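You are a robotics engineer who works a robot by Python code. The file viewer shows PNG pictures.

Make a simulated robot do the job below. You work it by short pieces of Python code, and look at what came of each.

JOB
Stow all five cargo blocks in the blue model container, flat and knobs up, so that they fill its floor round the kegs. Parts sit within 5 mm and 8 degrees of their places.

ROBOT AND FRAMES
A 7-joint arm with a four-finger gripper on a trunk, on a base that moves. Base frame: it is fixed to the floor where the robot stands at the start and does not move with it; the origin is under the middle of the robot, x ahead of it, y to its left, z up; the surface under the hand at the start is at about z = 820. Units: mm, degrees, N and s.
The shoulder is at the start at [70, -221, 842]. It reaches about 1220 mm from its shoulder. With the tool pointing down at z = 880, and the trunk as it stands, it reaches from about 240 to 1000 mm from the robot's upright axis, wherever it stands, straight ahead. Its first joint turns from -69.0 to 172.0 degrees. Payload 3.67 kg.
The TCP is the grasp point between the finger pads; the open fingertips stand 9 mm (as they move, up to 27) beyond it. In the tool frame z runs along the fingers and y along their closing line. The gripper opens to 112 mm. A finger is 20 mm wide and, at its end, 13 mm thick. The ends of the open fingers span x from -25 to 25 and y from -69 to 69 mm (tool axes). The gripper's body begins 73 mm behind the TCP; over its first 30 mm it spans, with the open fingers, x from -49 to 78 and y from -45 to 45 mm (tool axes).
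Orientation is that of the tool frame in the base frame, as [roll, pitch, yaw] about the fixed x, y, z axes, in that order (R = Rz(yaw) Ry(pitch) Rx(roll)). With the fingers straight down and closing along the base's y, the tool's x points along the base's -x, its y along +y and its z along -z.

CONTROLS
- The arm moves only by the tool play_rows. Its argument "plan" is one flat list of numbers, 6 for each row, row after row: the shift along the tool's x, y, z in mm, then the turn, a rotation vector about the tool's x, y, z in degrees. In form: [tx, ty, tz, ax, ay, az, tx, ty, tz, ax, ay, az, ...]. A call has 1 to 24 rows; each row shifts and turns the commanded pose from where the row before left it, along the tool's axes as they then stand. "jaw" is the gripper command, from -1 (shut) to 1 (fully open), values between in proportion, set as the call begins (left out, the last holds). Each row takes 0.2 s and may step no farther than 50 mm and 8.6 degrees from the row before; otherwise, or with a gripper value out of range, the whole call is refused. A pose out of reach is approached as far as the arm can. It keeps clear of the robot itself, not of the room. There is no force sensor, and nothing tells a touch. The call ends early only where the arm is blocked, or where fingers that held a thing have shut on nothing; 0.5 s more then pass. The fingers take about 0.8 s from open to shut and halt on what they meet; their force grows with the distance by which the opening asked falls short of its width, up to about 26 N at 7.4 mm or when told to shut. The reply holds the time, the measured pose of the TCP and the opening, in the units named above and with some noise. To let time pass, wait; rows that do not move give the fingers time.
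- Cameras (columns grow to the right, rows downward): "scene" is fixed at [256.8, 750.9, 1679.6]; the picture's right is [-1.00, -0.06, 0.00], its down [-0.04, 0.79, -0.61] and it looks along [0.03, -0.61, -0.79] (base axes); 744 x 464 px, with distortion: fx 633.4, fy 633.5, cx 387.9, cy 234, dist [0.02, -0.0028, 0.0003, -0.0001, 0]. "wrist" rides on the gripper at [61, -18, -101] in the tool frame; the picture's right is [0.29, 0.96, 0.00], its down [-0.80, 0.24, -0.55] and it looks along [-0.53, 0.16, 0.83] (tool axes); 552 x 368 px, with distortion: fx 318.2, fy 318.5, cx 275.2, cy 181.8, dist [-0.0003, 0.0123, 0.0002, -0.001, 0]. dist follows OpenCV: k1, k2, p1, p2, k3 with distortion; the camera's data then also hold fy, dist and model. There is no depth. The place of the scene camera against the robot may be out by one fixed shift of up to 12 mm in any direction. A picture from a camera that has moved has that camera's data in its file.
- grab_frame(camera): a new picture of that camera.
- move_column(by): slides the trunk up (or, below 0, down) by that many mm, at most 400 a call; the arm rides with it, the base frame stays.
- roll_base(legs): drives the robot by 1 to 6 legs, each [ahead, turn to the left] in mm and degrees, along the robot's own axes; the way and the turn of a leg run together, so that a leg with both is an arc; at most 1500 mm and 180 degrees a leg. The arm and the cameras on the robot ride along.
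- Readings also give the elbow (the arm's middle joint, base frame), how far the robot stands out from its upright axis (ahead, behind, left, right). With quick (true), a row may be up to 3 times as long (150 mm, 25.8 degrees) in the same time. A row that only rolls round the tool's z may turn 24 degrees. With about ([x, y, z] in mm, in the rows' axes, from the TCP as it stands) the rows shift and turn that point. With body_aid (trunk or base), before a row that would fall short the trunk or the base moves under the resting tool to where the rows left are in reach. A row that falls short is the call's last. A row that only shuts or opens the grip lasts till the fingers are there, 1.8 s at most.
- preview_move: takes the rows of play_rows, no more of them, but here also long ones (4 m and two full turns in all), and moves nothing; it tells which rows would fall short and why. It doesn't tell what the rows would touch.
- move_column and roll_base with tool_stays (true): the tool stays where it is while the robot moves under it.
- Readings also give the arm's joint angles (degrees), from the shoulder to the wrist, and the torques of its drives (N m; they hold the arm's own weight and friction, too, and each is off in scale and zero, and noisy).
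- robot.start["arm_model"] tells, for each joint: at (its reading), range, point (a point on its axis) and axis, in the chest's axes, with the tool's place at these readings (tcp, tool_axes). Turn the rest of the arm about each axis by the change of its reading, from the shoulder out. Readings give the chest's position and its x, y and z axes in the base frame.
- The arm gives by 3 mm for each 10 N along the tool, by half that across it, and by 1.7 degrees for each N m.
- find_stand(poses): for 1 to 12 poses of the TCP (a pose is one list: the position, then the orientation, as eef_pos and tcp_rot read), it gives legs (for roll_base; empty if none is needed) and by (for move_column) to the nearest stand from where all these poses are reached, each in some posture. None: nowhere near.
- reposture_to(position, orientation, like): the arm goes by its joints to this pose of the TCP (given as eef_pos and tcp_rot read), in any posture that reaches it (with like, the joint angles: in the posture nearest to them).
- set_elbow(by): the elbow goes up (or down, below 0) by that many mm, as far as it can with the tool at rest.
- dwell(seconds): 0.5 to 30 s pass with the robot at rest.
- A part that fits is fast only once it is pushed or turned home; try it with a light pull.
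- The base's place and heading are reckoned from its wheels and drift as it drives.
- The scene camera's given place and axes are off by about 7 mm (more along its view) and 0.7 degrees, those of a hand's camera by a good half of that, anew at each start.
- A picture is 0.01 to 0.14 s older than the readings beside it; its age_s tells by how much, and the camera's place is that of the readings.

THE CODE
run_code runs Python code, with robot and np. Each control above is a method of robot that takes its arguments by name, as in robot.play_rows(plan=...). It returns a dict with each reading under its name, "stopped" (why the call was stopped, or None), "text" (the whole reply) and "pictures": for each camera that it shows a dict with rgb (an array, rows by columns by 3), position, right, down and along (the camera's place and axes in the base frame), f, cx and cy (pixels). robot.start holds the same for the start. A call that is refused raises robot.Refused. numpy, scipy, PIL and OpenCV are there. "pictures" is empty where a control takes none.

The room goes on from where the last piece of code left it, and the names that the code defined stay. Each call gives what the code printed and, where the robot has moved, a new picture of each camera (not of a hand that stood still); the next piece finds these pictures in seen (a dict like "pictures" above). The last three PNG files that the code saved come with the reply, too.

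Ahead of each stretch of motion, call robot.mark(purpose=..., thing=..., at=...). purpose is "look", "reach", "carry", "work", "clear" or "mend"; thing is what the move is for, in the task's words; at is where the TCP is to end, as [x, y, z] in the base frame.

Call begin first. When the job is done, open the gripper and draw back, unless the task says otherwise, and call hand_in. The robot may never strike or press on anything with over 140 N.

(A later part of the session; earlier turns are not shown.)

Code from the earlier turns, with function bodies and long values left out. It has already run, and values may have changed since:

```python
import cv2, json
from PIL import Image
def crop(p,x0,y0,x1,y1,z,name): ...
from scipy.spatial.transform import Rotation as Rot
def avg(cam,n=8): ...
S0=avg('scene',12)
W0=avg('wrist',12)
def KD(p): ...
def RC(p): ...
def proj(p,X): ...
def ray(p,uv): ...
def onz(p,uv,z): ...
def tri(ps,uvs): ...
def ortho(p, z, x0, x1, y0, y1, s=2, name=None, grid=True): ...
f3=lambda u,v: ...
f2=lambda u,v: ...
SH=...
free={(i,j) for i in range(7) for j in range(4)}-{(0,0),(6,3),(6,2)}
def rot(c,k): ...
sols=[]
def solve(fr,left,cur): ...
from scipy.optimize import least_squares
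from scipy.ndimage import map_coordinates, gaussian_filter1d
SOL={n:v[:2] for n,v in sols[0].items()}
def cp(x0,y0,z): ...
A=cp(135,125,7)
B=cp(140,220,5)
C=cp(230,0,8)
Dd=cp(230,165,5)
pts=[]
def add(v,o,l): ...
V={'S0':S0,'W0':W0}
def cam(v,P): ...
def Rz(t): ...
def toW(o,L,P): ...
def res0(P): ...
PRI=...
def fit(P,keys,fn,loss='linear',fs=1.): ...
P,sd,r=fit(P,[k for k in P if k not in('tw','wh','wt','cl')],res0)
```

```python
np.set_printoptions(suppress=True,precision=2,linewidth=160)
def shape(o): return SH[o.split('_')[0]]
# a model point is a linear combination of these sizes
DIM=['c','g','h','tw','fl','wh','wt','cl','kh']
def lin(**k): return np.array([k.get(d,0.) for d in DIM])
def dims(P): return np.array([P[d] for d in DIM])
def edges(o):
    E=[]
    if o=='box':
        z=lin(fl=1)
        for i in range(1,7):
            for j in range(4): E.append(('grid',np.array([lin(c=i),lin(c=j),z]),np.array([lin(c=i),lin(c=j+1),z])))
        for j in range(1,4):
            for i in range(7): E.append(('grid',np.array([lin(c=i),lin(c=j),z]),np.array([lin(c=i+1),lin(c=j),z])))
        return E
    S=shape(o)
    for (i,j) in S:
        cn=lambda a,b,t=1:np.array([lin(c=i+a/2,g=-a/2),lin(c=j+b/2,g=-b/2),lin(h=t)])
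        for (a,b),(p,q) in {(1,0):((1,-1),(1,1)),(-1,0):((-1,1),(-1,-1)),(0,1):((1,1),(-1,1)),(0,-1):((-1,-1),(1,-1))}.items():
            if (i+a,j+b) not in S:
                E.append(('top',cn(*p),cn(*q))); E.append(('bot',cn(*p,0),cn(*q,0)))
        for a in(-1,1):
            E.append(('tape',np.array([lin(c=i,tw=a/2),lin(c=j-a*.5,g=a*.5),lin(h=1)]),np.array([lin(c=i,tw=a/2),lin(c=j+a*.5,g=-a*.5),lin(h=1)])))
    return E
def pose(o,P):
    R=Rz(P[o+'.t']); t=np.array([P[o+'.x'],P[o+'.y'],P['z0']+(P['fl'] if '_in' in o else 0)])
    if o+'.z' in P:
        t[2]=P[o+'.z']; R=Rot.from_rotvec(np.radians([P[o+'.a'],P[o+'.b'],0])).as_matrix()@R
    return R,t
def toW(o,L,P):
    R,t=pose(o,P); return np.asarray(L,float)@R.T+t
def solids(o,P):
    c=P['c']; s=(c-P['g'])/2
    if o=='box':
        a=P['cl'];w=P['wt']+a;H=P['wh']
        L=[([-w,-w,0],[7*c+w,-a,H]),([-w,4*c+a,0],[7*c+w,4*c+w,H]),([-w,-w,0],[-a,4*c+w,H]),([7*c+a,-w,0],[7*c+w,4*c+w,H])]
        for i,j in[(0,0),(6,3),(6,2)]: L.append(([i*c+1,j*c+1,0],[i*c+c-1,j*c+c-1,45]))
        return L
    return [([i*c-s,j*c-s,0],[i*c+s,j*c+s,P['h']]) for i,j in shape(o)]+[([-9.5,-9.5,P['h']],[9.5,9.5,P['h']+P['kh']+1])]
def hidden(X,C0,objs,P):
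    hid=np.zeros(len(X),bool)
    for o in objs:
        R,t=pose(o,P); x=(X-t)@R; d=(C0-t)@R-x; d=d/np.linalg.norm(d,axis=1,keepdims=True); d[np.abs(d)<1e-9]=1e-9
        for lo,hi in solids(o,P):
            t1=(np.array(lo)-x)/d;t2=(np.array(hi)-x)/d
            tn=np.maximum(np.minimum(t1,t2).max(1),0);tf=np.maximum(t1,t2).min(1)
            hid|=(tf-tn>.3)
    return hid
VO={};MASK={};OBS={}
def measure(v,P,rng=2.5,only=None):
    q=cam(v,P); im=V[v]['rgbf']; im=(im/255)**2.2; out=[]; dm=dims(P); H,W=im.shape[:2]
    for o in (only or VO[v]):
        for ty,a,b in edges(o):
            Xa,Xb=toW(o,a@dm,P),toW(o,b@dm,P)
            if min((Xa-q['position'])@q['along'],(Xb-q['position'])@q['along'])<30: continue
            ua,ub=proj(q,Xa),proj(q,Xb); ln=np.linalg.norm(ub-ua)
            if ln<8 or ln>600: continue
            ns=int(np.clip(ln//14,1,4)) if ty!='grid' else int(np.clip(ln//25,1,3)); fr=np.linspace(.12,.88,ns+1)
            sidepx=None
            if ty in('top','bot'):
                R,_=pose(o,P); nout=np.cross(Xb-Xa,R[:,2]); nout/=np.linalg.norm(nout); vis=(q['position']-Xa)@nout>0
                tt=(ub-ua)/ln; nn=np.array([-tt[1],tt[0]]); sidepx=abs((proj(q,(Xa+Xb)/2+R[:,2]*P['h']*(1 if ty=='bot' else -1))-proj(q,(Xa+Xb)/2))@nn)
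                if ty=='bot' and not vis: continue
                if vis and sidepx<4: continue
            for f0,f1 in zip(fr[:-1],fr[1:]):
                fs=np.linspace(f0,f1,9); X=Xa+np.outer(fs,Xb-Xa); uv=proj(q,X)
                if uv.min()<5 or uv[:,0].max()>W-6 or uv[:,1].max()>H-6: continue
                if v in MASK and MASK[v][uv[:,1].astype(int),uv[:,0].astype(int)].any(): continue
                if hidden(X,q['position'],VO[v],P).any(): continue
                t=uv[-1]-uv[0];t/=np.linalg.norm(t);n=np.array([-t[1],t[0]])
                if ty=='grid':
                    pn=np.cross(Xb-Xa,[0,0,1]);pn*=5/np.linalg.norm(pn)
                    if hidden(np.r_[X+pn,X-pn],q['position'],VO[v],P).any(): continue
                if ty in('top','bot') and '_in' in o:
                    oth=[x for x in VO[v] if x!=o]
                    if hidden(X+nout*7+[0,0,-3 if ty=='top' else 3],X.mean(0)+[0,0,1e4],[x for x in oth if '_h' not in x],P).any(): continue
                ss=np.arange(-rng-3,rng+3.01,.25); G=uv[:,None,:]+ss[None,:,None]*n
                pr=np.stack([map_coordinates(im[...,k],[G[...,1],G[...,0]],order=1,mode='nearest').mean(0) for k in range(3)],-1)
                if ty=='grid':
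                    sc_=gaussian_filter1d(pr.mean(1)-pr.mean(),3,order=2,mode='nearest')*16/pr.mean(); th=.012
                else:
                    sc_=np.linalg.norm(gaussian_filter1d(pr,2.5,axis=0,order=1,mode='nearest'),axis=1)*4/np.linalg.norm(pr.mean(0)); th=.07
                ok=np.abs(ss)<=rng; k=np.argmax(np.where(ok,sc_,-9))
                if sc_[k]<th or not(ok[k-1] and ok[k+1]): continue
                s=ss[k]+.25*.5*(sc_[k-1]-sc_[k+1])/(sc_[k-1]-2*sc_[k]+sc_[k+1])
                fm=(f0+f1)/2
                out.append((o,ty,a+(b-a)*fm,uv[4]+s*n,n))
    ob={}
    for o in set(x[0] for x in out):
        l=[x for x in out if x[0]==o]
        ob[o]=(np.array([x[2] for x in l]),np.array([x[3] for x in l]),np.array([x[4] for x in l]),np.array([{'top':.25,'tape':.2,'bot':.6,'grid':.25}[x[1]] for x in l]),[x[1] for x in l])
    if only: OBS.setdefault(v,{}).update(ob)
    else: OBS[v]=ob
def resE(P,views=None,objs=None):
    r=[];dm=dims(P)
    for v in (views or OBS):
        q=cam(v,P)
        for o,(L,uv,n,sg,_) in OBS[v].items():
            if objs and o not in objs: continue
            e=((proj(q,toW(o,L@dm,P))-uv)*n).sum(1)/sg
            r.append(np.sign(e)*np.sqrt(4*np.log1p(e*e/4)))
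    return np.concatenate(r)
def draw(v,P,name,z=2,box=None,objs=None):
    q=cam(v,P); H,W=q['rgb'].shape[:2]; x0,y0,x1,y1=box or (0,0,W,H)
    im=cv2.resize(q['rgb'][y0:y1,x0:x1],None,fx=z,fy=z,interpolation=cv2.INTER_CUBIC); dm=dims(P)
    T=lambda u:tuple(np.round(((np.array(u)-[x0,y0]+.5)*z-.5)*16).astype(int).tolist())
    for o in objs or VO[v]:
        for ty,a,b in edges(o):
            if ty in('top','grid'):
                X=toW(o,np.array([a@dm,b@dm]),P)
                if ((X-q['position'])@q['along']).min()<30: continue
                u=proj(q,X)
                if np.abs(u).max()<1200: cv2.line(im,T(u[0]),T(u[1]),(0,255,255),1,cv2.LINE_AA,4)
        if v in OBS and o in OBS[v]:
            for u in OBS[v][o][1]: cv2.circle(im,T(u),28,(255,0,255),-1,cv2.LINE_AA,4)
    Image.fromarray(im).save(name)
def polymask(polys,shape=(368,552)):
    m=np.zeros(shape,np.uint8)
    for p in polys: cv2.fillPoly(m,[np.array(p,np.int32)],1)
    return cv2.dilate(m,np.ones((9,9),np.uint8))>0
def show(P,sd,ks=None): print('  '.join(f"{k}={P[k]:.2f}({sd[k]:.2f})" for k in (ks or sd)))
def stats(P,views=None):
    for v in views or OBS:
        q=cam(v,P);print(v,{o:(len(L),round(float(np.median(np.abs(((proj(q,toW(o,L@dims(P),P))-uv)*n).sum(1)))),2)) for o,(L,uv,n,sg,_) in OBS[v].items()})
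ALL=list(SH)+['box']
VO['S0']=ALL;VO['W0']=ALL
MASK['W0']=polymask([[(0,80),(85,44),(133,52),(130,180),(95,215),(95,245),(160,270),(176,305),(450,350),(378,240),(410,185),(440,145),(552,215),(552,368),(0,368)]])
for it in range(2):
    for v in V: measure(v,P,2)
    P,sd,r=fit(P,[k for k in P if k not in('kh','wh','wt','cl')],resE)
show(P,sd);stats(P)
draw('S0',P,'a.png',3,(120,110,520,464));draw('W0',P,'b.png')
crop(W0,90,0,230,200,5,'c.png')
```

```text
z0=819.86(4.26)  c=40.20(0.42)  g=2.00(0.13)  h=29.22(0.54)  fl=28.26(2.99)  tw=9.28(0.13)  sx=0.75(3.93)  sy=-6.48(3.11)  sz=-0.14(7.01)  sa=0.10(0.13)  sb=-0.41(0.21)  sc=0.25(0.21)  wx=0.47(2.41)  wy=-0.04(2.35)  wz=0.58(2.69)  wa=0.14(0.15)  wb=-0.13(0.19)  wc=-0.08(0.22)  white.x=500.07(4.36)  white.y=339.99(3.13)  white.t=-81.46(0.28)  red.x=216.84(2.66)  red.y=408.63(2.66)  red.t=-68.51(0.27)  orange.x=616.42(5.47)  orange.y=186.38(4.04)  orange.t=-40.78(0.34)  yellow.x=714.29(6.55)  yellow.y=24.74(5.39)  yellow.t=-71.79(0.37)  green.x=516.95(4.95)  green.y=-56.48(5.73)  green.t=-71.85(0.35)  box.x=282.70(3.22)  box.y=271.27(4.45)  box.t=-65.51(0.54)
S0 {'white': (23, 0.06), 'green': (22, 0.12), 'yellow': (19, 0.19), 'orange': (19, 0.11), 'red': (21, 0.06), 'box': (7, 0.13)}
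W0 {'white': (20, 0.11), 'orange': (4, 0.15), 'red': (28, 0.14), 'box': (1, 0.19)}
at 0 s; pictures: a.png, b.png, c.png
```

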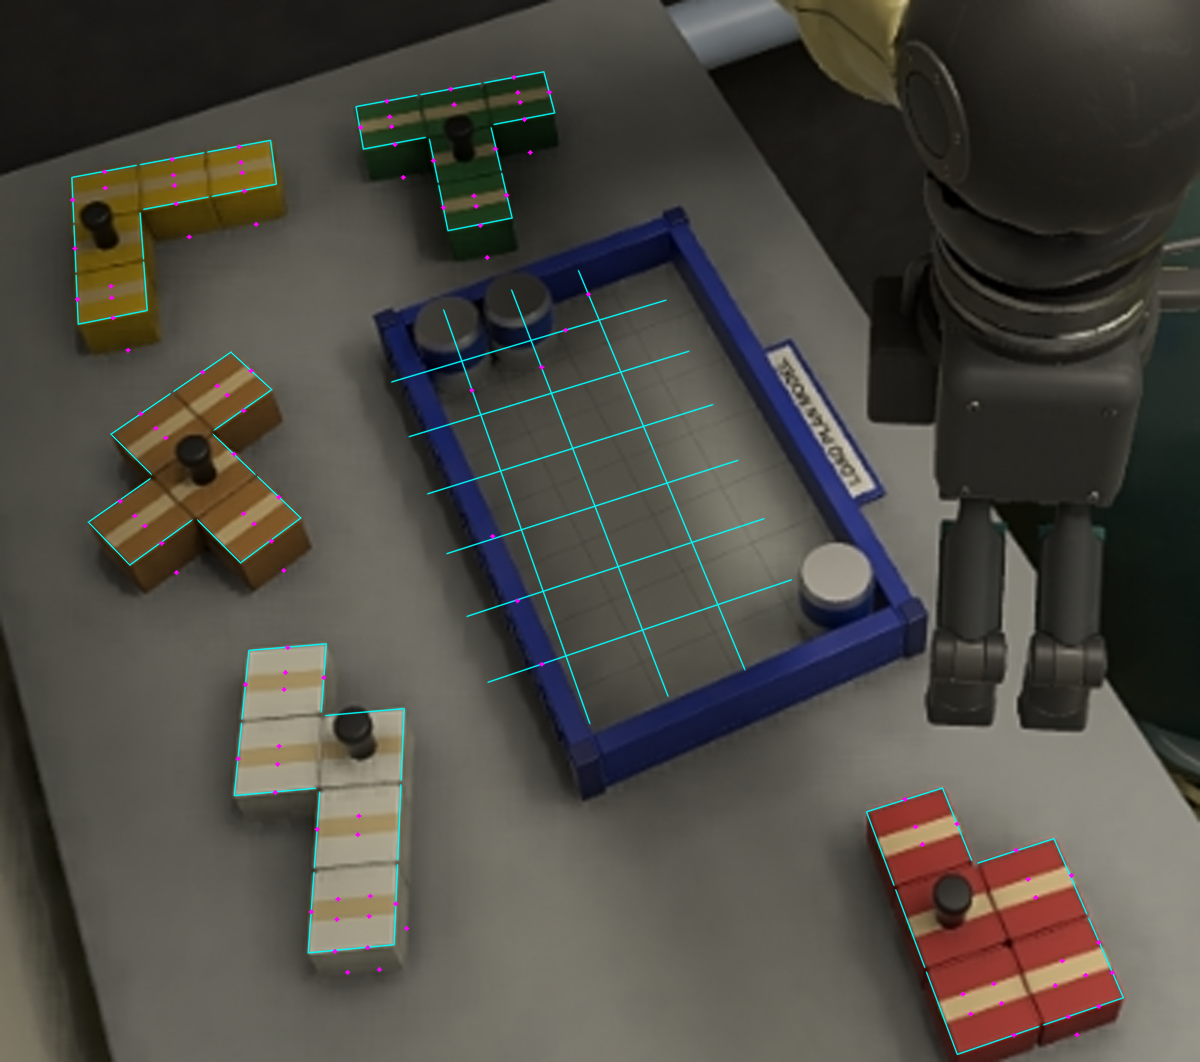

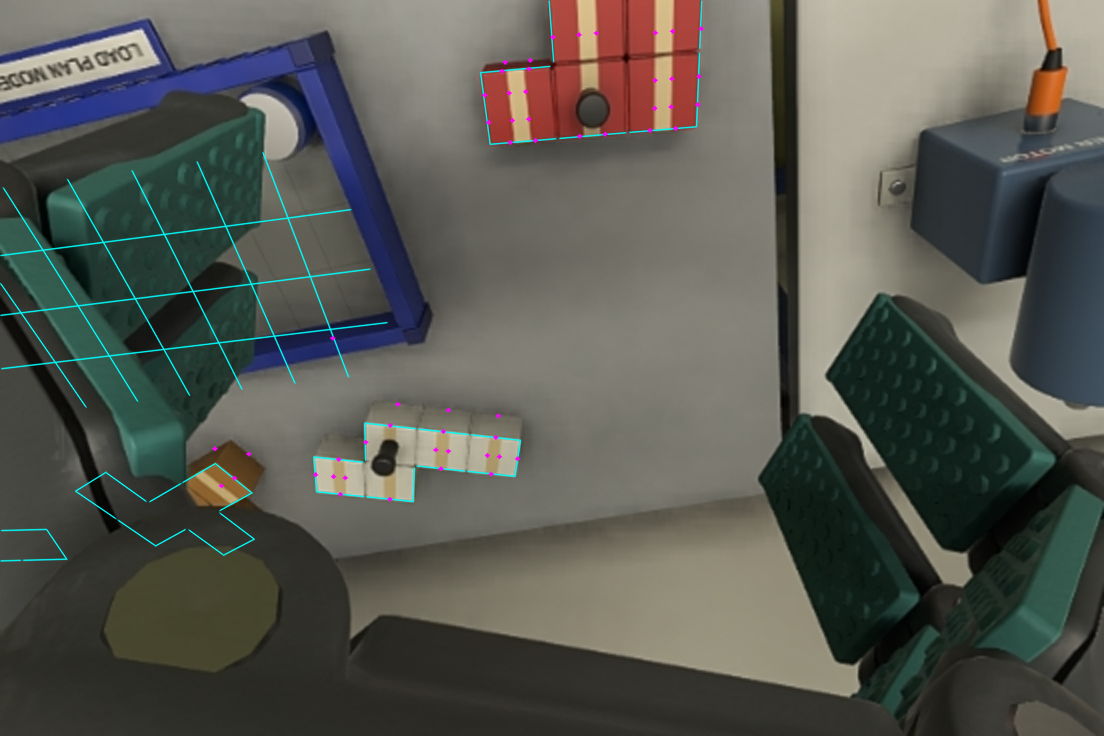

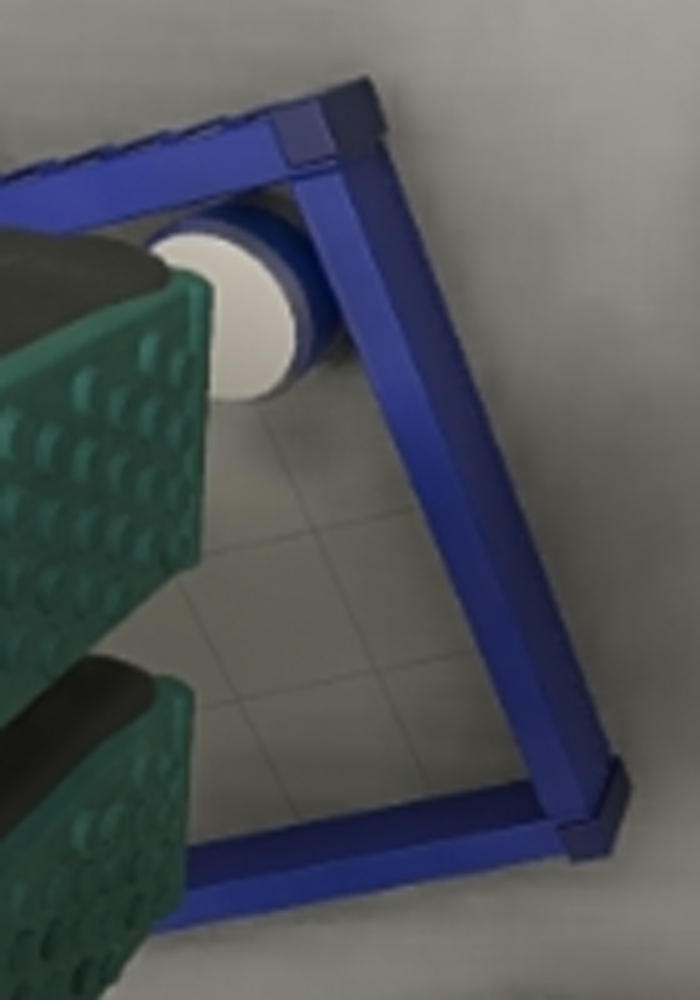

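```python
E5=cp(90,0,5)
add('W0','box',[((i,j),(-1,-1),'f',E5(*uv)) for (i,j),uv in [((1,2),(314,530)),((1,3),(376,673)),((2,3),(239,699))]])
P,sd,r=fit(P,['box.x','box.y','box.t','fl','kh'],res0);show(P,sd)
for v in V: measure(v,P,2)
stats(P)
q=cam('S0',P)
X=toW('box',[[3*P['c'],(1.2+k*.07)*P['c'],P['fl']] for k in range(9)],P);uv=proj(q,X);t=uv[-1]-uv[0];t/=np.linalg.norm(t);n=np.array([-t[1],t[0]])
ss=np.arange(-5,5.01,.25);G=uv[:,None]+ss[None,:,None]*n;pr=map_coordinates(((S0['rgbf']/255)**2.2).mean(2),[G[...,1],G[...,0]],order=1).mean(0)
print(pr/pr.mean()); print(100*gaussian_filter1d(pr-pr.mean(),3,order=2,mode='nearest')*16/pr.mean())
print(hidden(X,q['position'],ALL,P))
def inbox(X,P): R,t=pose('box',P); return (np.asarray(X)-t)@R
for nm,a,b in [('inner top corner 0,4',(435,950),(543,816)),('inner top 0,0',(941,738),(292,181)),('post',(419,978),(590,840))]:
    X,e=tri([cam('S0',P),cam('W0',P)],[Dd(*a),E5(*b)]);print(nm,inbox(X,P),e)
print(inbox(onz(q,[Dd(570,157)],P['z0']+P['fl']),P))
for z in(25,30,35,40,45,50):print(z,inbox(onz(q,[Dd(568,110),Dd(844,679),Dd(311,218)],P['z0']+z),P).ravel())
```

```text
box.x=275.67(0.27)  box.y=244.67(0.38)  box.t=-61.02(0.15)  fl=9.13(0.67)  kh=25.05(0.40)
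S0 {'white': (22, 0.06), 'green': (21, 0.11), 'yellow': (19, 0.19), 'orange': (19, 0.11), 'red': (20, 0.06), 'box': (4, 1.11)}
W0 {'white': (20, 0.11), 'orange': (4, 0.15), 'red': (28, 0.14), 'box': (1, 0.49)}
[1.   1.01 1.01 1.01 1.01 1.01 1.01 1.01 1.01 1.01 1.01 1.01 1.01 1.01 1.01 1.01 1.01 1.01 1.01 1.01 1.01 1.   1.   1.   1.   1.   1.   1.   0.99 0.99 0.99
 0.99 0.99 0.99 0.99 0.99 0.98 0.98 0.98 0.98 0.98]
[ 0.11  0.01 -0.1  -0.18 -0.2  -0.17 -0.09  0.    0.06  0.06 -0.01 -0.11 -0.22 -0.29 -0.32 -0.29 -0.24 -0.16 -0.11 -0.08 -0.1  -0.15 -0.22 -0.27 -0.28 -0.23
 -0.11  0.04  0.16  0.23  0.22  0.15  0.07  0.03  0.04  0.12  0.22  0.31  0.35  0.33  0.26]
[False False False False False False False False False]
inner top corner 0,4 [-18.17 141.41  32.45] [array([-0.2, -0.2]), array([ 0.3, -0.2])]
inner top 0,0 [-22.51 -20.66  38.81] [array([-0.3, -0.4]), array([ 0.6, -0.4])]
post [-28.61 149.11  37.68] [array([0.4, 0.6]), array([-0.6,  0.4])]
[[263.35 -20.75   9.13]]
25 [270.84 -24.3   25.    15.67  -7.63  25.   263.91  75.44  25.  ]
30 [266.56 -22.81  30.    12.91  -6.24  30.   259.66  76.34  30.  ]
35 [262.27 -21.31  35.    10.15  -4.85  35.   255.42  77.23  35.  ]
40 [257.99 -19.82  40.     7.38  -3.46  40.   251.18  78.13  40.  ]
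45 [253.71 -18.33  45.     4.62  -2.07  45.   246.94  79.03  45.  ]
50 [249.42 -16.84  50.     1.86  -0.67  50.   242.7   79.93  50.  ]
at 0 s; pictures: none, as the robot has not moved
```

```python
pts=[(v,o,c,(0,0) if o=='box' else sg,l,uv) for v,o,c,sg,l,uv in pts]
P,sd,r=fit(P,['box.x','box.y','box.t','fl','kh'],res0)
_edges=edges
def edges(o):
    E=_edges(o)
    if o=='box':
        for ty,z,w in(('wtop',lin(wh=1),0),('wbot',lin(fl=1),0)):
            for i in range(7):
                E.append((ty,np.array([lin(c=i+1),lin(cl=-1,wt=-w),z]),np.array([lin(c=i),lin(cl=-1,wt=-w),z])))
                E.append((ty,np.array([lin(c=i),lin(c=4,cl=1,wt=w),z]),np.array([lin(c=i+1),lin(c=4,cl=1,wt=w),z])))
            for j in range(4):
                E.append((ty,np.array([lin(cl=-1,wt=-w),lin(c=j),z]),np.array([lin(cl=-1,wt=-w),lin(c=j+1),z])))
                E.append((ty,np.array([lin(c=7,cl=1,wt=w),lin(c=j+1),z]),np.array([lin(c=7,cl=1,wt=w),lin(c=j),z])))
    return E
import inspect
SG={'top':.25,'tape':.2,'bot':.6,'grid':.25,'wtop':.4,'wbot':.5}
def measure(v,P,rng=2.5,only=None):
    q=cam(v,P); im=V[v]['rgbf']; im=(im/255)**1.5; out=[]; dm=dims(P); H,W=im.shape[:2]
    for o in (only or VO[v]):
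        for ty,a,b in edges(o):
            Xa,Xb=toW(o,a@dm,P),toW(o,b@dm,P)
            if min((Xa-q['position'])@q['along'],(Xb-q['position'])@q['along'])<30: continue
            ua,ub=proj(q,Xa),proj(q,Xb); ln=np.linalg.norm(ub-ua)
            if ln<8 or ln>600: continue
            ns=int(np.clip(ln//14,1,4)) if o!='box' else int(np.clip(ln//25,1,3)); fr=np.linspace(.12,.88,ns+1)
            if ty in('top','bot','wtop','wbot'):
                R,_=pose(o,P); nout=np.cross(Xb-Xa,R[:,2]); nout/=np.linalg.norm(nout); vis=(q['position']-Xa)@nout>0
                tt=(ub-ua)/ln; nn=np.array([-tt[1],tt[0]]); sidepx=abs((proj(q,(Xa+Xb)/2+R[:,2]*26*(1 if 'bot' in ty else -1))-proj(q,(Xa+Xb)/2))@nn)
                if 'bot' in ty and not vis: continue
                if vis and sidepx<4: continue
            for f0,f1 in zip(fr[:-1],fr[1:]):
                fs=np.linspace(f0,f1,9); X=Xa+np.outer(fs,Xb-Xa); uv=proj(q,X)
                if uv.min()<5 or uv[:,0].max()>W-6 or uv[:,1].max()>H-6: continue
                if v in MASK and MASK[v][uv[:,1].astype(int),uv[:,0].astype(int)].any(): continue
                if hidden(X,q['position'],VO[v],P).any(): continue
                t=uv[-1]-uv[0];t/=np.linalg.norm(t);n=np.array([-t[1],t[0]])
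                if ty=='grid':
                    pn=np.cross(Xb-Xa,[0,0,1]);pn*=5/np.linalg.norm(pn)
                    if hidden(np.r_[X+pn,X-pn],q['position'],VO[v],P).any(): continue
                if (ty in('top','bot') and '_in' in o) or ty in('wtop','wbot'):
                    oth=[x for x in VO[v] if x!=o]
                    if hidden(X+nout*7+[0,0,-6 if 'top' in ty else 3],X.mean(0)+[0,0,1e4],[x for x in oth if '_h' not in x],P).any(): continue
                ss=np.arange(-rng-3,rng+3.01,.25); G=uv[:,None,:]+ss[None,:,None]*n
                pr=np.stack([map_coordinates(im[...,k],[G[...,1],G[...,0]],order=1,mode='nearest').mean(0) for k in range(3)],-1)
                if ty=='grid':
                    sc_=gaussian_filter1d(pr.mean(1)-pr.mean(),3,order=2,mode='nearest')*16/pr.mean(); th=.01
                else:
                    sc_=np.linalg.norm(gaussian_filter1d(pr,2.5,axis=0,order=1,mode='nearest'),axis=1)*4/np.linalg.norm(pr.mean(0)); th=.05
                ok=np.abs(ss)<=rng; k=np.argmax(np.where(ok,sc_,-9))
                if sc_[k]<th or not(ok[k-1] and ok[k+1]): continue
                s=ss[k]+.25*.5*(sc_[k-1]-sc_[k+1])/(sc_[k-1]-2*sc_[k]+sc_[k+1])
                out.append((o,ty,a+(b-a)*(f0+f1)/2,uv[4]+s*n,n))
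    ob={}
    for o in set(x[0] for x in out):
        l=[x for x in out if x[0]==o]
        ob[o]=(np.array([x[2] for x in l]),np.array([x[3] for x in l]),np.array([x[4] for x in l]),np.array([SG[x[1]] for x in l]),[x[1] for x in l])
    if only: OBS.setdefault(v,{}).update(ob)
    else: OBS[v]=ob
P['wh']=36
for it in range(3):
    for v in V: measure(v,P,2)
    P,sd,r=fit(P,[k for k in P if k not in('kh','wt')],resE)
show(P,sd);stats(P)
draw('S0',P,'a.png',5,(230,165,445,385))
am=robot.start['arm_model']
def fk(q,chest=np.array([0.5,0,842.])):
    R=np.eye(3);t=np.zeros(3);ps=[]
    for p,a,d in zip(np.array(am['point']),np.array(am['axis']),np.radians(np.array(q)-am['at'])):
        ps.append(R@p+t+chest); Ri=Rot.from_rotvec(a*d).as_matrix(); t=t+R@(p-Ri@p); R=R@Ri
    return R@np.array(am['tcp'])+t+chest,R@np.array(am['tool_axes']).T,ps
def target(n,P):
    (i,j),k=SOL[n]; X=toW('box',[(i+.5)*P['c'],(j+.5)*P['c'],P['fl']],P); return X,P['box.t']+90*k
wrap=lambda a:(a+180)%360-180
for n in SH:
    X,t=target(n,P);print(n,np.array([P[n+'.x'],P[n+'.y'],P[n+'.t']]),X,round(wrap(t-P[n+'.t']),1))
```

```text
z0=819.85(4.24)  c=40.26(0.42)  g=1.80(0.15)  h=28.94(0.55)  fl=8.51(0.80)  tw=9.37(0.13)  wh=36.12(0.87)  cl=0.56(0.16)  sx=0.52(3.55)  sy=-5.12(2.94)  sz=0.02(6.97)  sa=0.21(0.10)  sb=-0.38(0.19)  sc=0.25(0.21)  wx=0.37(2.41)  wy=-0.03(2.35)  wz=0.43(2.69)  wa=0.20(0.12)  wb=-0.18(0.18)  wc=-0.11(0.22)  white.x=499.88(4.31)  white.y=339.34(3.07)  white.t=-81.43(0.28)  red.x=216.40(2.63)  red.y=407.96(2.62)  red.t=-68.53(0.28)  orange.x=616.34(5.42)  orange.y=185.59(3.98)  orange.t=-40.77(0.33)  yellow.x=714.28(6.49)  yellow.y=23.55(5.33)  yellow.t=-71.75(0.36)  green.x=516.99(4.91)  green.y=-57.81(5.68)  green.t=-71.78(0.35)  box.x=248.14(2.82)  box.y=251.10(3.04)  box.t=-60.85(0.26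)
S0 {'white': (20, 0.07), 'green': (22, 0.13), 'yellow': (19, 0.17), 'orange': (19, 0.12), 'red': (21, 0.02), 'box': (61, 0.13)}
W0 {'white': (20, 0.08), 'orange': (4, 0.16), 'red': (24, 0.08), 'box': (12, 0.19)}
white [499.88 339.34 -81.43] [408.72  87.12 828.36] -69.4
red [216.4  407.96 -68.53] [330.29 227.77 828.36] 97.7
orange [616.34 185.59 -40.77] [404.67 177.05 828.36] 69.9
yellow [714.28  23.55 -71.75] [345.84 282.54 828.36] 100.9
green [516.99 -57.81 -71.78] [389.11 122.28 828.36] -79.1
at 0 s; pictures: a.png
```

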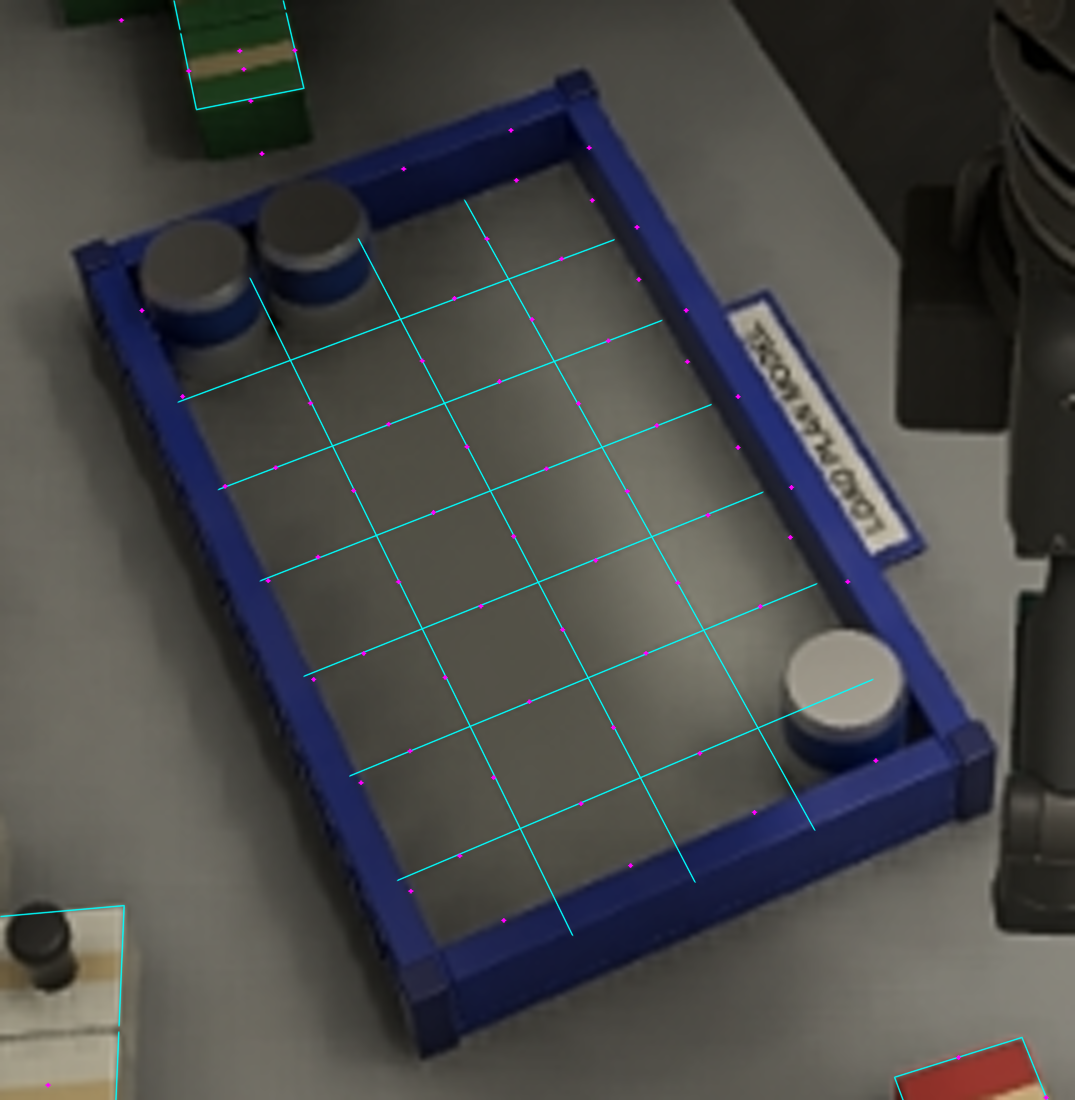

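```python
def Rt(psi): return Rot.from_euler('xyz',[180,0,psi],degrees=True).as_matrix()
def avg(camn,n=10):
    rs=[robot.grab_frame(camera=camn) for _ in range(n)]
    ps=[p['pictures'][camn] for p in rs]
    o=dict(ps[-1]); o['rgbf']=np.mean([p['rgb'].astype(float) for p in ps],0); o['rgb']=np.clip(o['rgbf']+.5,0,255).astype(np.uint8)
    for k in('position','right','down','along'): o[k]=np.mean([p[k] for p in ps],0)
    o['psd']=np.std([p['position'] for p in ps],0)
    if 'eef_pos' in rs[0]:
        o['tcp']=np.mean([r['eef_pos'] for r in rs],0); o['tsd']=np.std([r['eef_pos'] for r in rs],0)
        o['R']=Rot.from_euler('xyz',[r['tcp_rot'] for r in rs],degrees=True).mean().as_matrix()
        o['width']=np.mean([r['width'] for r in rs]);o['tq']=np.mean([r['joint torques'] for r in rs],0);o['q']=np.mean([r['joint angles'] for r in rs],0)
    return o
print(robot.grab_frame(camera='wrist')['text'])
w=avg('wrist');print({k:v for k,v in w.items() if 'rgb' not in k})
CMD=[np.array(robot.start['eef_pos']),Rot.from_euler('xyz',robot.start['tcp_rot'],degrees=True).as_matrix()]
def rows_for(poses,start=None):
    p,R=start or CMD; pl=[]
    for p2,R2 in poses:
        pl+=list(R.T@(p2-p))+list(Rot.from_matrix(R.T@R2).as_rotvec(degrees=True)); p,R=p2,R2
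    return [float(x) for x in pl]
def pv(l): 
    print(robot.preview_move(plan=rows_for([(np.array(p,float),Rt(y)) for p,y in l]))['text'])
pv([((216,408,980),80),((216,408,880),80),((216,408,950),80),((330,228,950),177),((330,228,888),177),((330,228,960),177),((714,24,960),140),((714,24,880),140),((714,24,960),140),((346,283,960),241),((346,283,888),241)])
q=cam('W0',P);print(onz(q,[(458,112),(490,140),(388,100),(388,240),(170,279),(380,248)],820))
```

```text
taken
{'position': array([ 152.6,  366.3, 1226.8]), 'right': array([-0.29,  0.96,  0.  ]), 'down': array([0.8 , 0.24, 0.55]), 'along': array([ 0.53,  0.16, -0.83]), 'f': 318.2, 'cx': 275.2, 'cy': 181.8, 'fy': 318.5, 'dist': array([-0.  ,  0.01,  0.  , -0.  ,  0.  ]), 'model': 'radial', 'age_s': 0.04, 'psd': array([0., 0., 0.])}
would fall short: row 2 (row 2: the arm would meet the robot's body; short by 37.0 mm and 0.0 degrees; another posture of the arm reaches the last pose; with body_aid the robot looks for a place from which the rows are in reach)
[[232.92 644.79 820.  ]
 [255.74 711.98 820.  ]
 [244.98 547.6  820.  ]
 [469.89 666.07 820.  ]
 [682.65 314.3  820.  ]
 [491.43 661.67 820.  ]]
at 0 s; pictures: scene, wrist
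```

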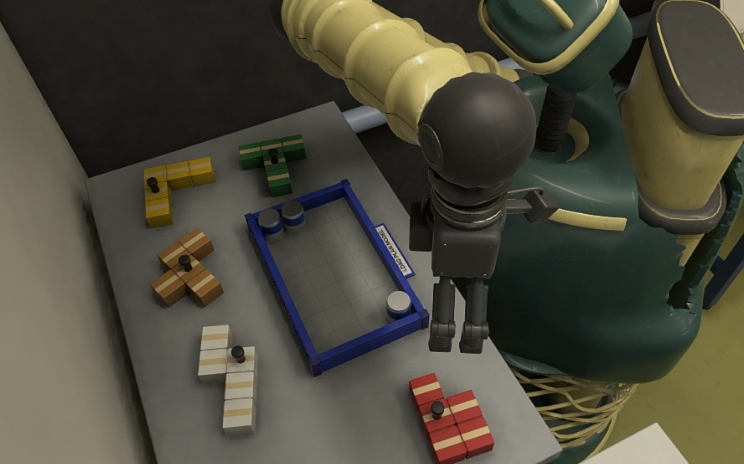

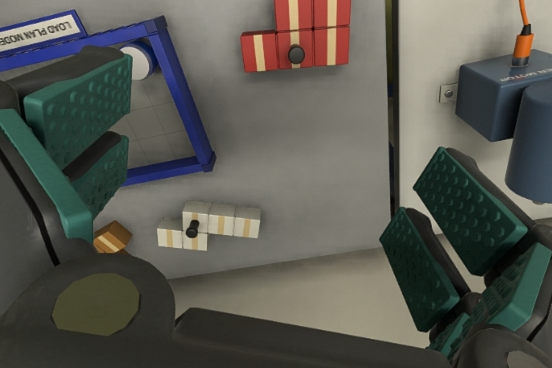

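```python
for y in(80,110,130,160,180):
    print(y);pv([((216,408,980),y),((216,408,875),y)])
print(robot.find_stand(poses=[[216,408,875,180,0,80],[330,228,885,180,0,177],[714,24,875,180,0,140],[346,283,885,180,0,-119],[517,-58,875,180,0,-160],[500,339,875,180,0,-130]])['text'])
for ba in('trunk',):
    try: print(robot.preview_move(plan=rows_for([(np.array([216,408,980.]),Rt(80)),(np.array([216,408,875.]),Rt(80))]),body_aid=ba)['text'])
    except Exception as e: print('err',e)
lo,hi=np.array(am['range']).T
def ik(p,R,q0,chest=np.array([.5,0,842.]),w=.02):
    def f(q):
        a,b,_=fk(q,chest); return np.r_[a-p,Rot.from_matrix(b@R.T).as_rotvec(degrees=True)*5,(q-q0)*w]
    return least_squares(f,np.clip(q0,lo+.01,hi-.01),bounds=(lo,hi)).x
for dz in(0,-60,-120,100,200):
  q=np.array(am['at']);ch=np.array([.5,0,842.+dz])
  for z in(1050,980,917,875):
    q=ik(np.array([216,408,z]),Rt(80),q,ch);print(dz,z,q,fk(q,ch)[2][3],fk(q,ch)[0])
a=robot.grab_frame(camera='wrist')['pictures']['wrist']['rgb'].astype(float);b=robot.grab_frame(camera='wrist')['pictures']['wrist']['rgb'].astype(float);print((a-b).std())
```

```text
80
would fall short: row 2 (row 2: the arm would meet the robot's body; short by 46.0 mm and 0.0 degrees; another posture of the arm reaches the last pose; with body_aid the robot looks for a place from which the rows are in reach)
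110
every row is in reach
130
every row is in reach
160
every row is in reach
180
every row is in reach
legs: []
by: -100.0
would fall short: row 2 (row 2: the arm would meet the robot's body; short by 46.0 mm and 0.0 degrees; another posture of the arm reaches the last pose; with body_aid the robot looks for a place from which the rows are in reach)
0 1050 [152.38 -13.33  97.83  87.08 150.7   84.55  21.78] [ 296.66  -66.39 1285.38] [ 216.  408. 1050.]
0 980 [150.71 -14.23  95.41  93.45 148.69  77.42  23.63] [ 309.55  -58.37 1275.62] [216. 408. 980.]
0 917 [149.36 -15.78  92.85  98.17 146.62  71.11  25.26] [ 318.72  -44.95 1265.08] [216. 408. 917.]
0 875 [148.53 -17.18  90.95 100.82 145.13  66.93  26.34] [ 323.5   -32.94 1256.99] [216. 408. 875.]
-60 1050 [153.25 -13.39 100.31  80.57 151.32  91.21  20.78] [ 288.43  -66.05 1229.37] [ 216.  408. 1050.]
-60 980 [151.34 -13.51  98.18  88.07 149.56  83.94  22.78] [ 304.21  -64.85 1220.9 ] [216. 408. 980.]
-60 917 [149.8  -14.37  95.91  93.7  147.67  77.58  24.48] [ 315.89  -57.21 1211.62] [216. 408. 917.]
-60 875 [148.86 -15.32  94.2   96.92 146.27  73.4   25.59] [ 322.37  -48.9  1204.55] [216. 408. 875.]
-120 1050 [154.31 -14.25 102.74  72.91 151.55  98.12  19.65] [ 277.73  -58.92 1171.91] [ 216.  408. 1050.]
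-120 980 [152.09 -13.51 100.89  81.73 150.09  90.61  21.89] [ 296.98  -65.11 1164.77] [216. 408. 980.]
-120 917 [150.32 -13.67  98.89  88.36 148.42  84.15  23.72] [ 311.38  -63.51 1156.51] [216. 408. 917.]
-120 875 [149.24 -14.17  97.36  92.19 147.15  79.94  24.89] [ 319.61  -59.04 1150.18] [216. 408. 875.]
100 1050 [151.45 -14.8   93.26  95.82 149.3   73.64  23.11] [ 304.31  -53.41 1376.59] [ 216.  408. 1050.]
100 980 [150.11 -16.98  90.33 100.52 147.    66.58  24.84] [ 312.68  -34.65 1364.16] [216. 408. 980.]
100 917 [149.01 -19.67  87.34 103.81 144.78  60.29  26.39] [ 317.58  -12.09 1350.51] [216. 408. 917.]
100 875 [148.32 -21.83  85.17 105.5  143.26  56.12  27.43] [ 319.35    5.68 1339.8 ] [216. 408. 875.]
200 1050 [151.65 -18.23  87.85 102.2  148.43  62.43  23.57] [ 300.63  -24.1  1466.1 ] [ 216.  408. 1050.]
200 980 [150.56 -21.73  84.54 105.32 146.13  55.37  25.17] [ 304.2     4.85 1449.35] [216. 408. 980.]
200 917 [123.4  -23.    89.95 107.83 116.47  68.23  45.79] [ 458.05   15.34 1297.8 ] [218.14 404.53 918.42]
200 875 [109.96 -23.    89.99 109.6  104.83  74.89  50.87] [ 506.87   15.34 1200.68] [222.78 398.85 877.46]
2.402181455646033
at 0 s; pictures: scene, wrist
```

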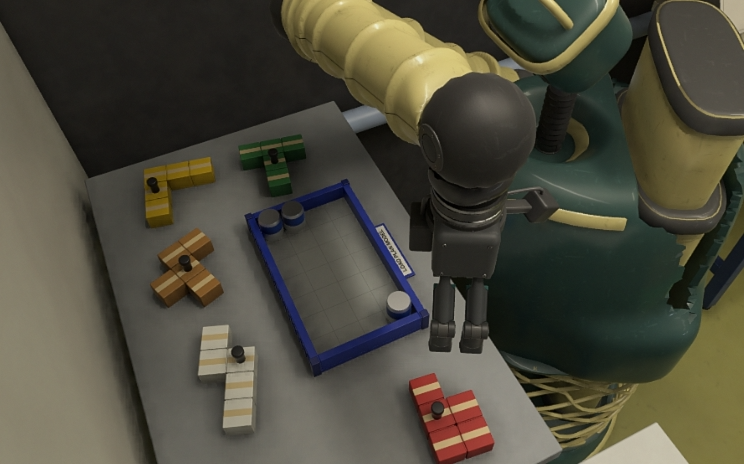

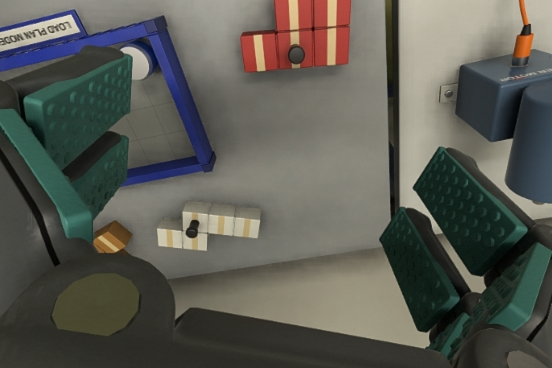

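```python
pv([((216,408,1000),156),((216,408,875),156),((216,408,940),156),((330,228,950),254),((330,228,885),254),((330,228,960),254)])
q=np.array(am['at'])
for p,y in[((216,408,875),156),((330,228,950),254),((330,228,885),254)]:
    q=ik(np.array(p),Rt(y),q);print(q)
def toolcam(v,P,tcp,R):
    q=cam(v,P);o=dict(q);o['position']=R.T@(q['position']-tcp)
    for k in('right','down','along'):o[k]=R.T@q[k]
    return o
tc=toolcam('W0',P,*CMD);print(tc['position'])
def marks(p,X,box,z,name):
    x0,y0,x1,y1=box;im=cv2.resize(p['rgb'][y0:y1,x0:x1],None,fx=z,fy=z,interpolation=cv2.INTER_CUBIC)
    im=(255*(im/255)**.7).astype(np.uint8)
    for u in proj(p,np.array(X,float)): cv2.circle(im,tuple(np.round((u-[x0,y0]+.5)*z-.5).astype(int).tolist()),3,(255,0,255),-1)
    Image.fromarray(im).save(name)
X=[(x,y,9) for x in(-25,-5,5,25) for y in(-55.9,55.9)]
marks(tc,X,(60,35,160,215),6,'a.png');marks(tc,X,(365,135,505,285),6,'b.png')
```

```text
every row is in reach
[125.5  -20.04 103.76 100.81 122.61  84.15 -32.76]
[ 104.83   -4.18  120.72  112.87  116.6   109.95 -128.12]
[ 100.65   -3.52  116.22  117.47  112.06  106.93 -127.21]
[  60.87  -18.51 -100.76]
at 0 s; pictures: scene, wrist, a.png, b.png
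```

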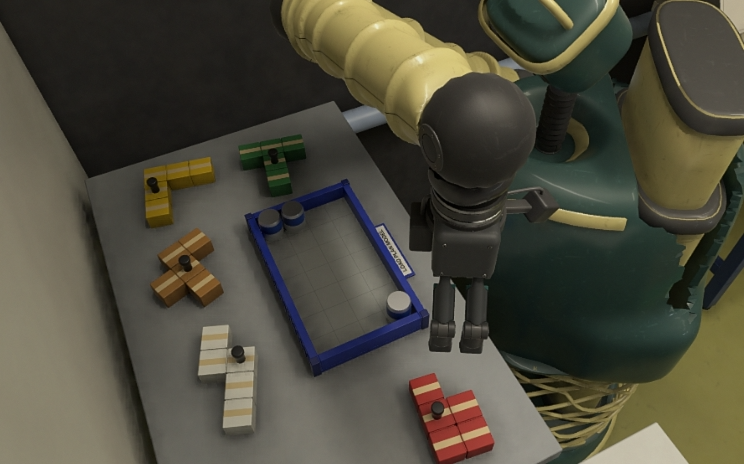

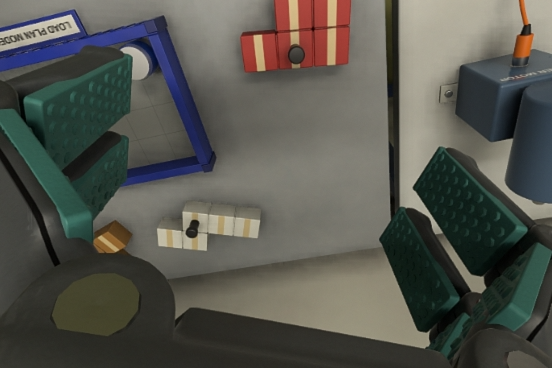

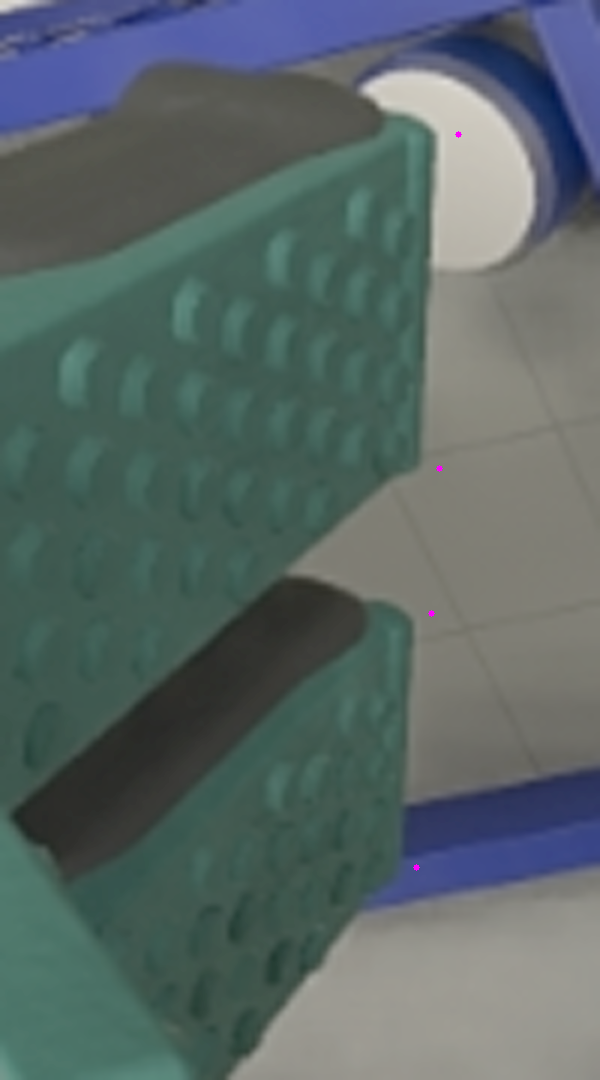

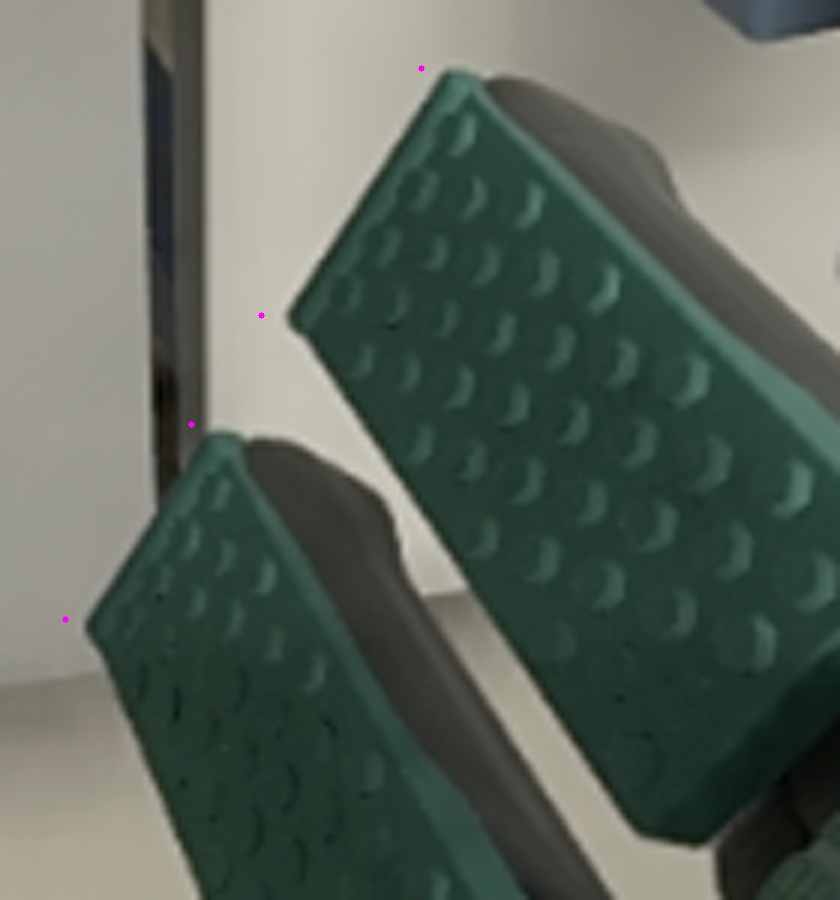

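```python
Fa=cp(60,35,6);Fb=cp(365,135,6)
FT=[((25,-1),Fa(436,128)),((5,-1),Fa(419,468)),((-5,-1),Fa(413,615)),((-25,-1),Fa(398,875)),((25,1),Fb(447,68)),((5,1),Fb(286,320)),((-5,1),Fb(213,430)),((-25,1),Fb(85,628))]
V['W0']['tcp'],V['W0']['R']=CMD[0].copy(),CMD[1].copy()
P['fd']=1.3;PRI['fd']=(1.,1.)
def resF(P):
    tc=toolcam('W0',P,V['W0']['tcp'],V['W0']['R'])
    return ((proj(tc,np.array([(x,s*(55.9+P['fd']),9) for (x,s),_ in FT]))-np.array([u for _,u in FT]))/1.5).ravel()
def yawof(R): return np.degrees(np.arctan2(R[1,0],R[0,0]))%360
def path(wps,vmax=40,wmax=7.5,blend=25,ease=True):
    # wps: (position, rotation); corners rounded, speed eased at both ends
    ps=[CMD[0]]+[np.array(p,float) for p,_ in wps]; Rs=[CMD[1]]+[Rt(r) if np.isscalar(r) else r for _,r in wps]
    R0=Rs[0]; yw=np.degrees(np.unwrap(np.radians([yawof(R) for R in Rs])))
    tl=[Rot.from_matrix(Rt(y).T@R).as_rotvec(degrees=True) for y,R in zip(yw,Rs)]
    Q=np.c_[ps,yw,tl]; D=[Q[0]]
    for i in range(1,len(Q)-1):
        l0=np.linalg.norm(Q[i,:3]-Q[i-1,:3]);l1=np.linalg.norm(Q[i+1,:3]-Q[i,:3])
        a=Q[i]+(Q[i-1]-Q[i])*min(.5,blend/max(l0,1e-6));b=Q[i]+(Q[i+1]-Q[i])*min(.5,blend/max(l1,1e-6))
        D+=[(1-t)**2*a+2*t*(1-t)*Q[i]+t*t*b for t in np.linspace(0,1,9)]
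    D=np.array(D+[Q[-1]]); d=np.diff(D,axis=0)
    s=np.r_[0,np.cumsum(np.maximum(np.linalg.norm(d[:,:3],axis=1)/vmax,np.linalg.norm(d[:,3:],axis=1)/wmax)+1e-9)]
    n=1
    while True:
        k=np.arange(n); w=np.minimum(1,np.minimum(k+1,n-k)/2.5) if ease else np.ones(n)
        if w.sum()>=s[-1]: break
        n+=1
    u=np.cumsum(w)/w.sum()*s[-1]; O=np.stack([np.interp(u,s,D[:,j]) for j in range(7)],1)
    return [(o[:3],Rt(o[3])@Rot.from_rotvec(o[4:],degrees=True).as_matrix()) for o in O]
LOG=[]
def go(wps,jaw=None,**k):
    global LAST
    ps=path(wps,**k)
    while ps:
        ch,ps=ps[:24],ps[24:]
        kw={} if jaw is None else {'jaw':float(jaw)}
        LAST=r=robot.play_rows(plan=rows_for(ch),**kw)
        CMD[:]=ch[-1]; LOG.append((CMD[0].copy(),CMD[1].copy(),{a:b for a,b in r.items() if a!='pictures'}))
        if r['stopped']: print('STOPPED',r['text']); raise RuntimeError('stopped')
    Rm=Rot.from_euler('xyz',r['tcp_rot'],degrees=True).as_matrix()
    print('t',r['t'],'pos',r['eef_pos'],'err',r['eef_pos']-CMD[0],'roterr',Rot.from_matrix(Rm@CMD[1].T).as_rotvec(degrees=True),'w',r['width'],'q',r['joint angles'],'tq',r['joint torques'],'chest',r['chest position'])
    return r
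J=lambda w:w/56-1
def snap(name,objs,camn='wrist',n=8):
    p=avg(camn,n);p['tcp']=np.array(LAST['eef_pos']);p['R']=Rot.from_euler('xyz',LAST['tcp_rot'],degrees=True).as_matrix();p['cmd']=(CMD[0].copy(),CMD[1].copy());V[name]=p;VO[name]=list(objs)
    if camn=='wrist':
        for k in 'xyz':P[name+'.'+k]=0.;PRI[name+'.'+k]=(0,.4)
        for k in 'abc':P[name+'.'+k]=0.;PRI[name+'.'+k]=(0,.12)
    return p
P,sd,r=fit(P,[k for k in P if k not in('kh','wt')],lambda P:np.r_[resE(P),resF(P)]);show(P,sd)
robot.mark(purpose='reach',thing='red cargo block',at=[P['red.x'],P['red.y'],880])
go([((P['red.x'],P['red.y'],930),156)],jaw=J(56))
snap('W1',ALL);draw('W1',P,'a.png')
```

```text
z0=819.24(4.05)  c=40.20(0.40)  g=1.80(0.15)  h=28.90(0.54)  fl=8.46(0.79)  tw=9.36(0.12)  wh=36.03(0.86)  cl=0.56(0.16)  sx=-0.55(2.53)  sy=-4.67(1.82)  sz=2.08(6.04)  sa=0.20(0.10)  sb=-0.31(0.15)  sc=0.35(0.14)  wx=0.19(0.45)  wy=-0.38(0.35)  wz=1.70(1.14)  wa=0.20(0.12)  wb=-0.24(0.16)  wc=0.01(0.14)  white.x=499.75(3.51)  white.y=338.66(1.23)  white.t=-81.56(0.21)  red.x=216.87(0.92)  red.y=407.84(0.79)  red.t=-68.66(0.20)  orange.x=615.68(4.70)  orange.y=184.90(2.41)  orange.t=-40.90(0.28)  yellow.x=713.09(5.75)  yellow.y=22.88(3.96)  yellow.t=-71.89(0.30)  green.x=515.91(3.92)  green.y=-57.87(4.53)  green.t=-71.91(0.30)  box.x=248.19(1.29)  box.y=251.13(1.43)  box.t=-60.99(0.19)  fd=0.82(0.55)
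t 1.9 pos [216.0, 408.3, 931.1] err [-0.87  0.46  1.1 ] roterr [-0.17 -0.14  0.1 ] w 55.9 q [138.1, -16.9, 100.9, 97.2, 134.9, 80.1, -41.5] tq [29.75, 19.33, 12.25, -15.09, -0.2, -0.27, -0.43] chest [0.8, 0.5, 842.8]
at 2 s; pictures: scene, wrist, a.png
```

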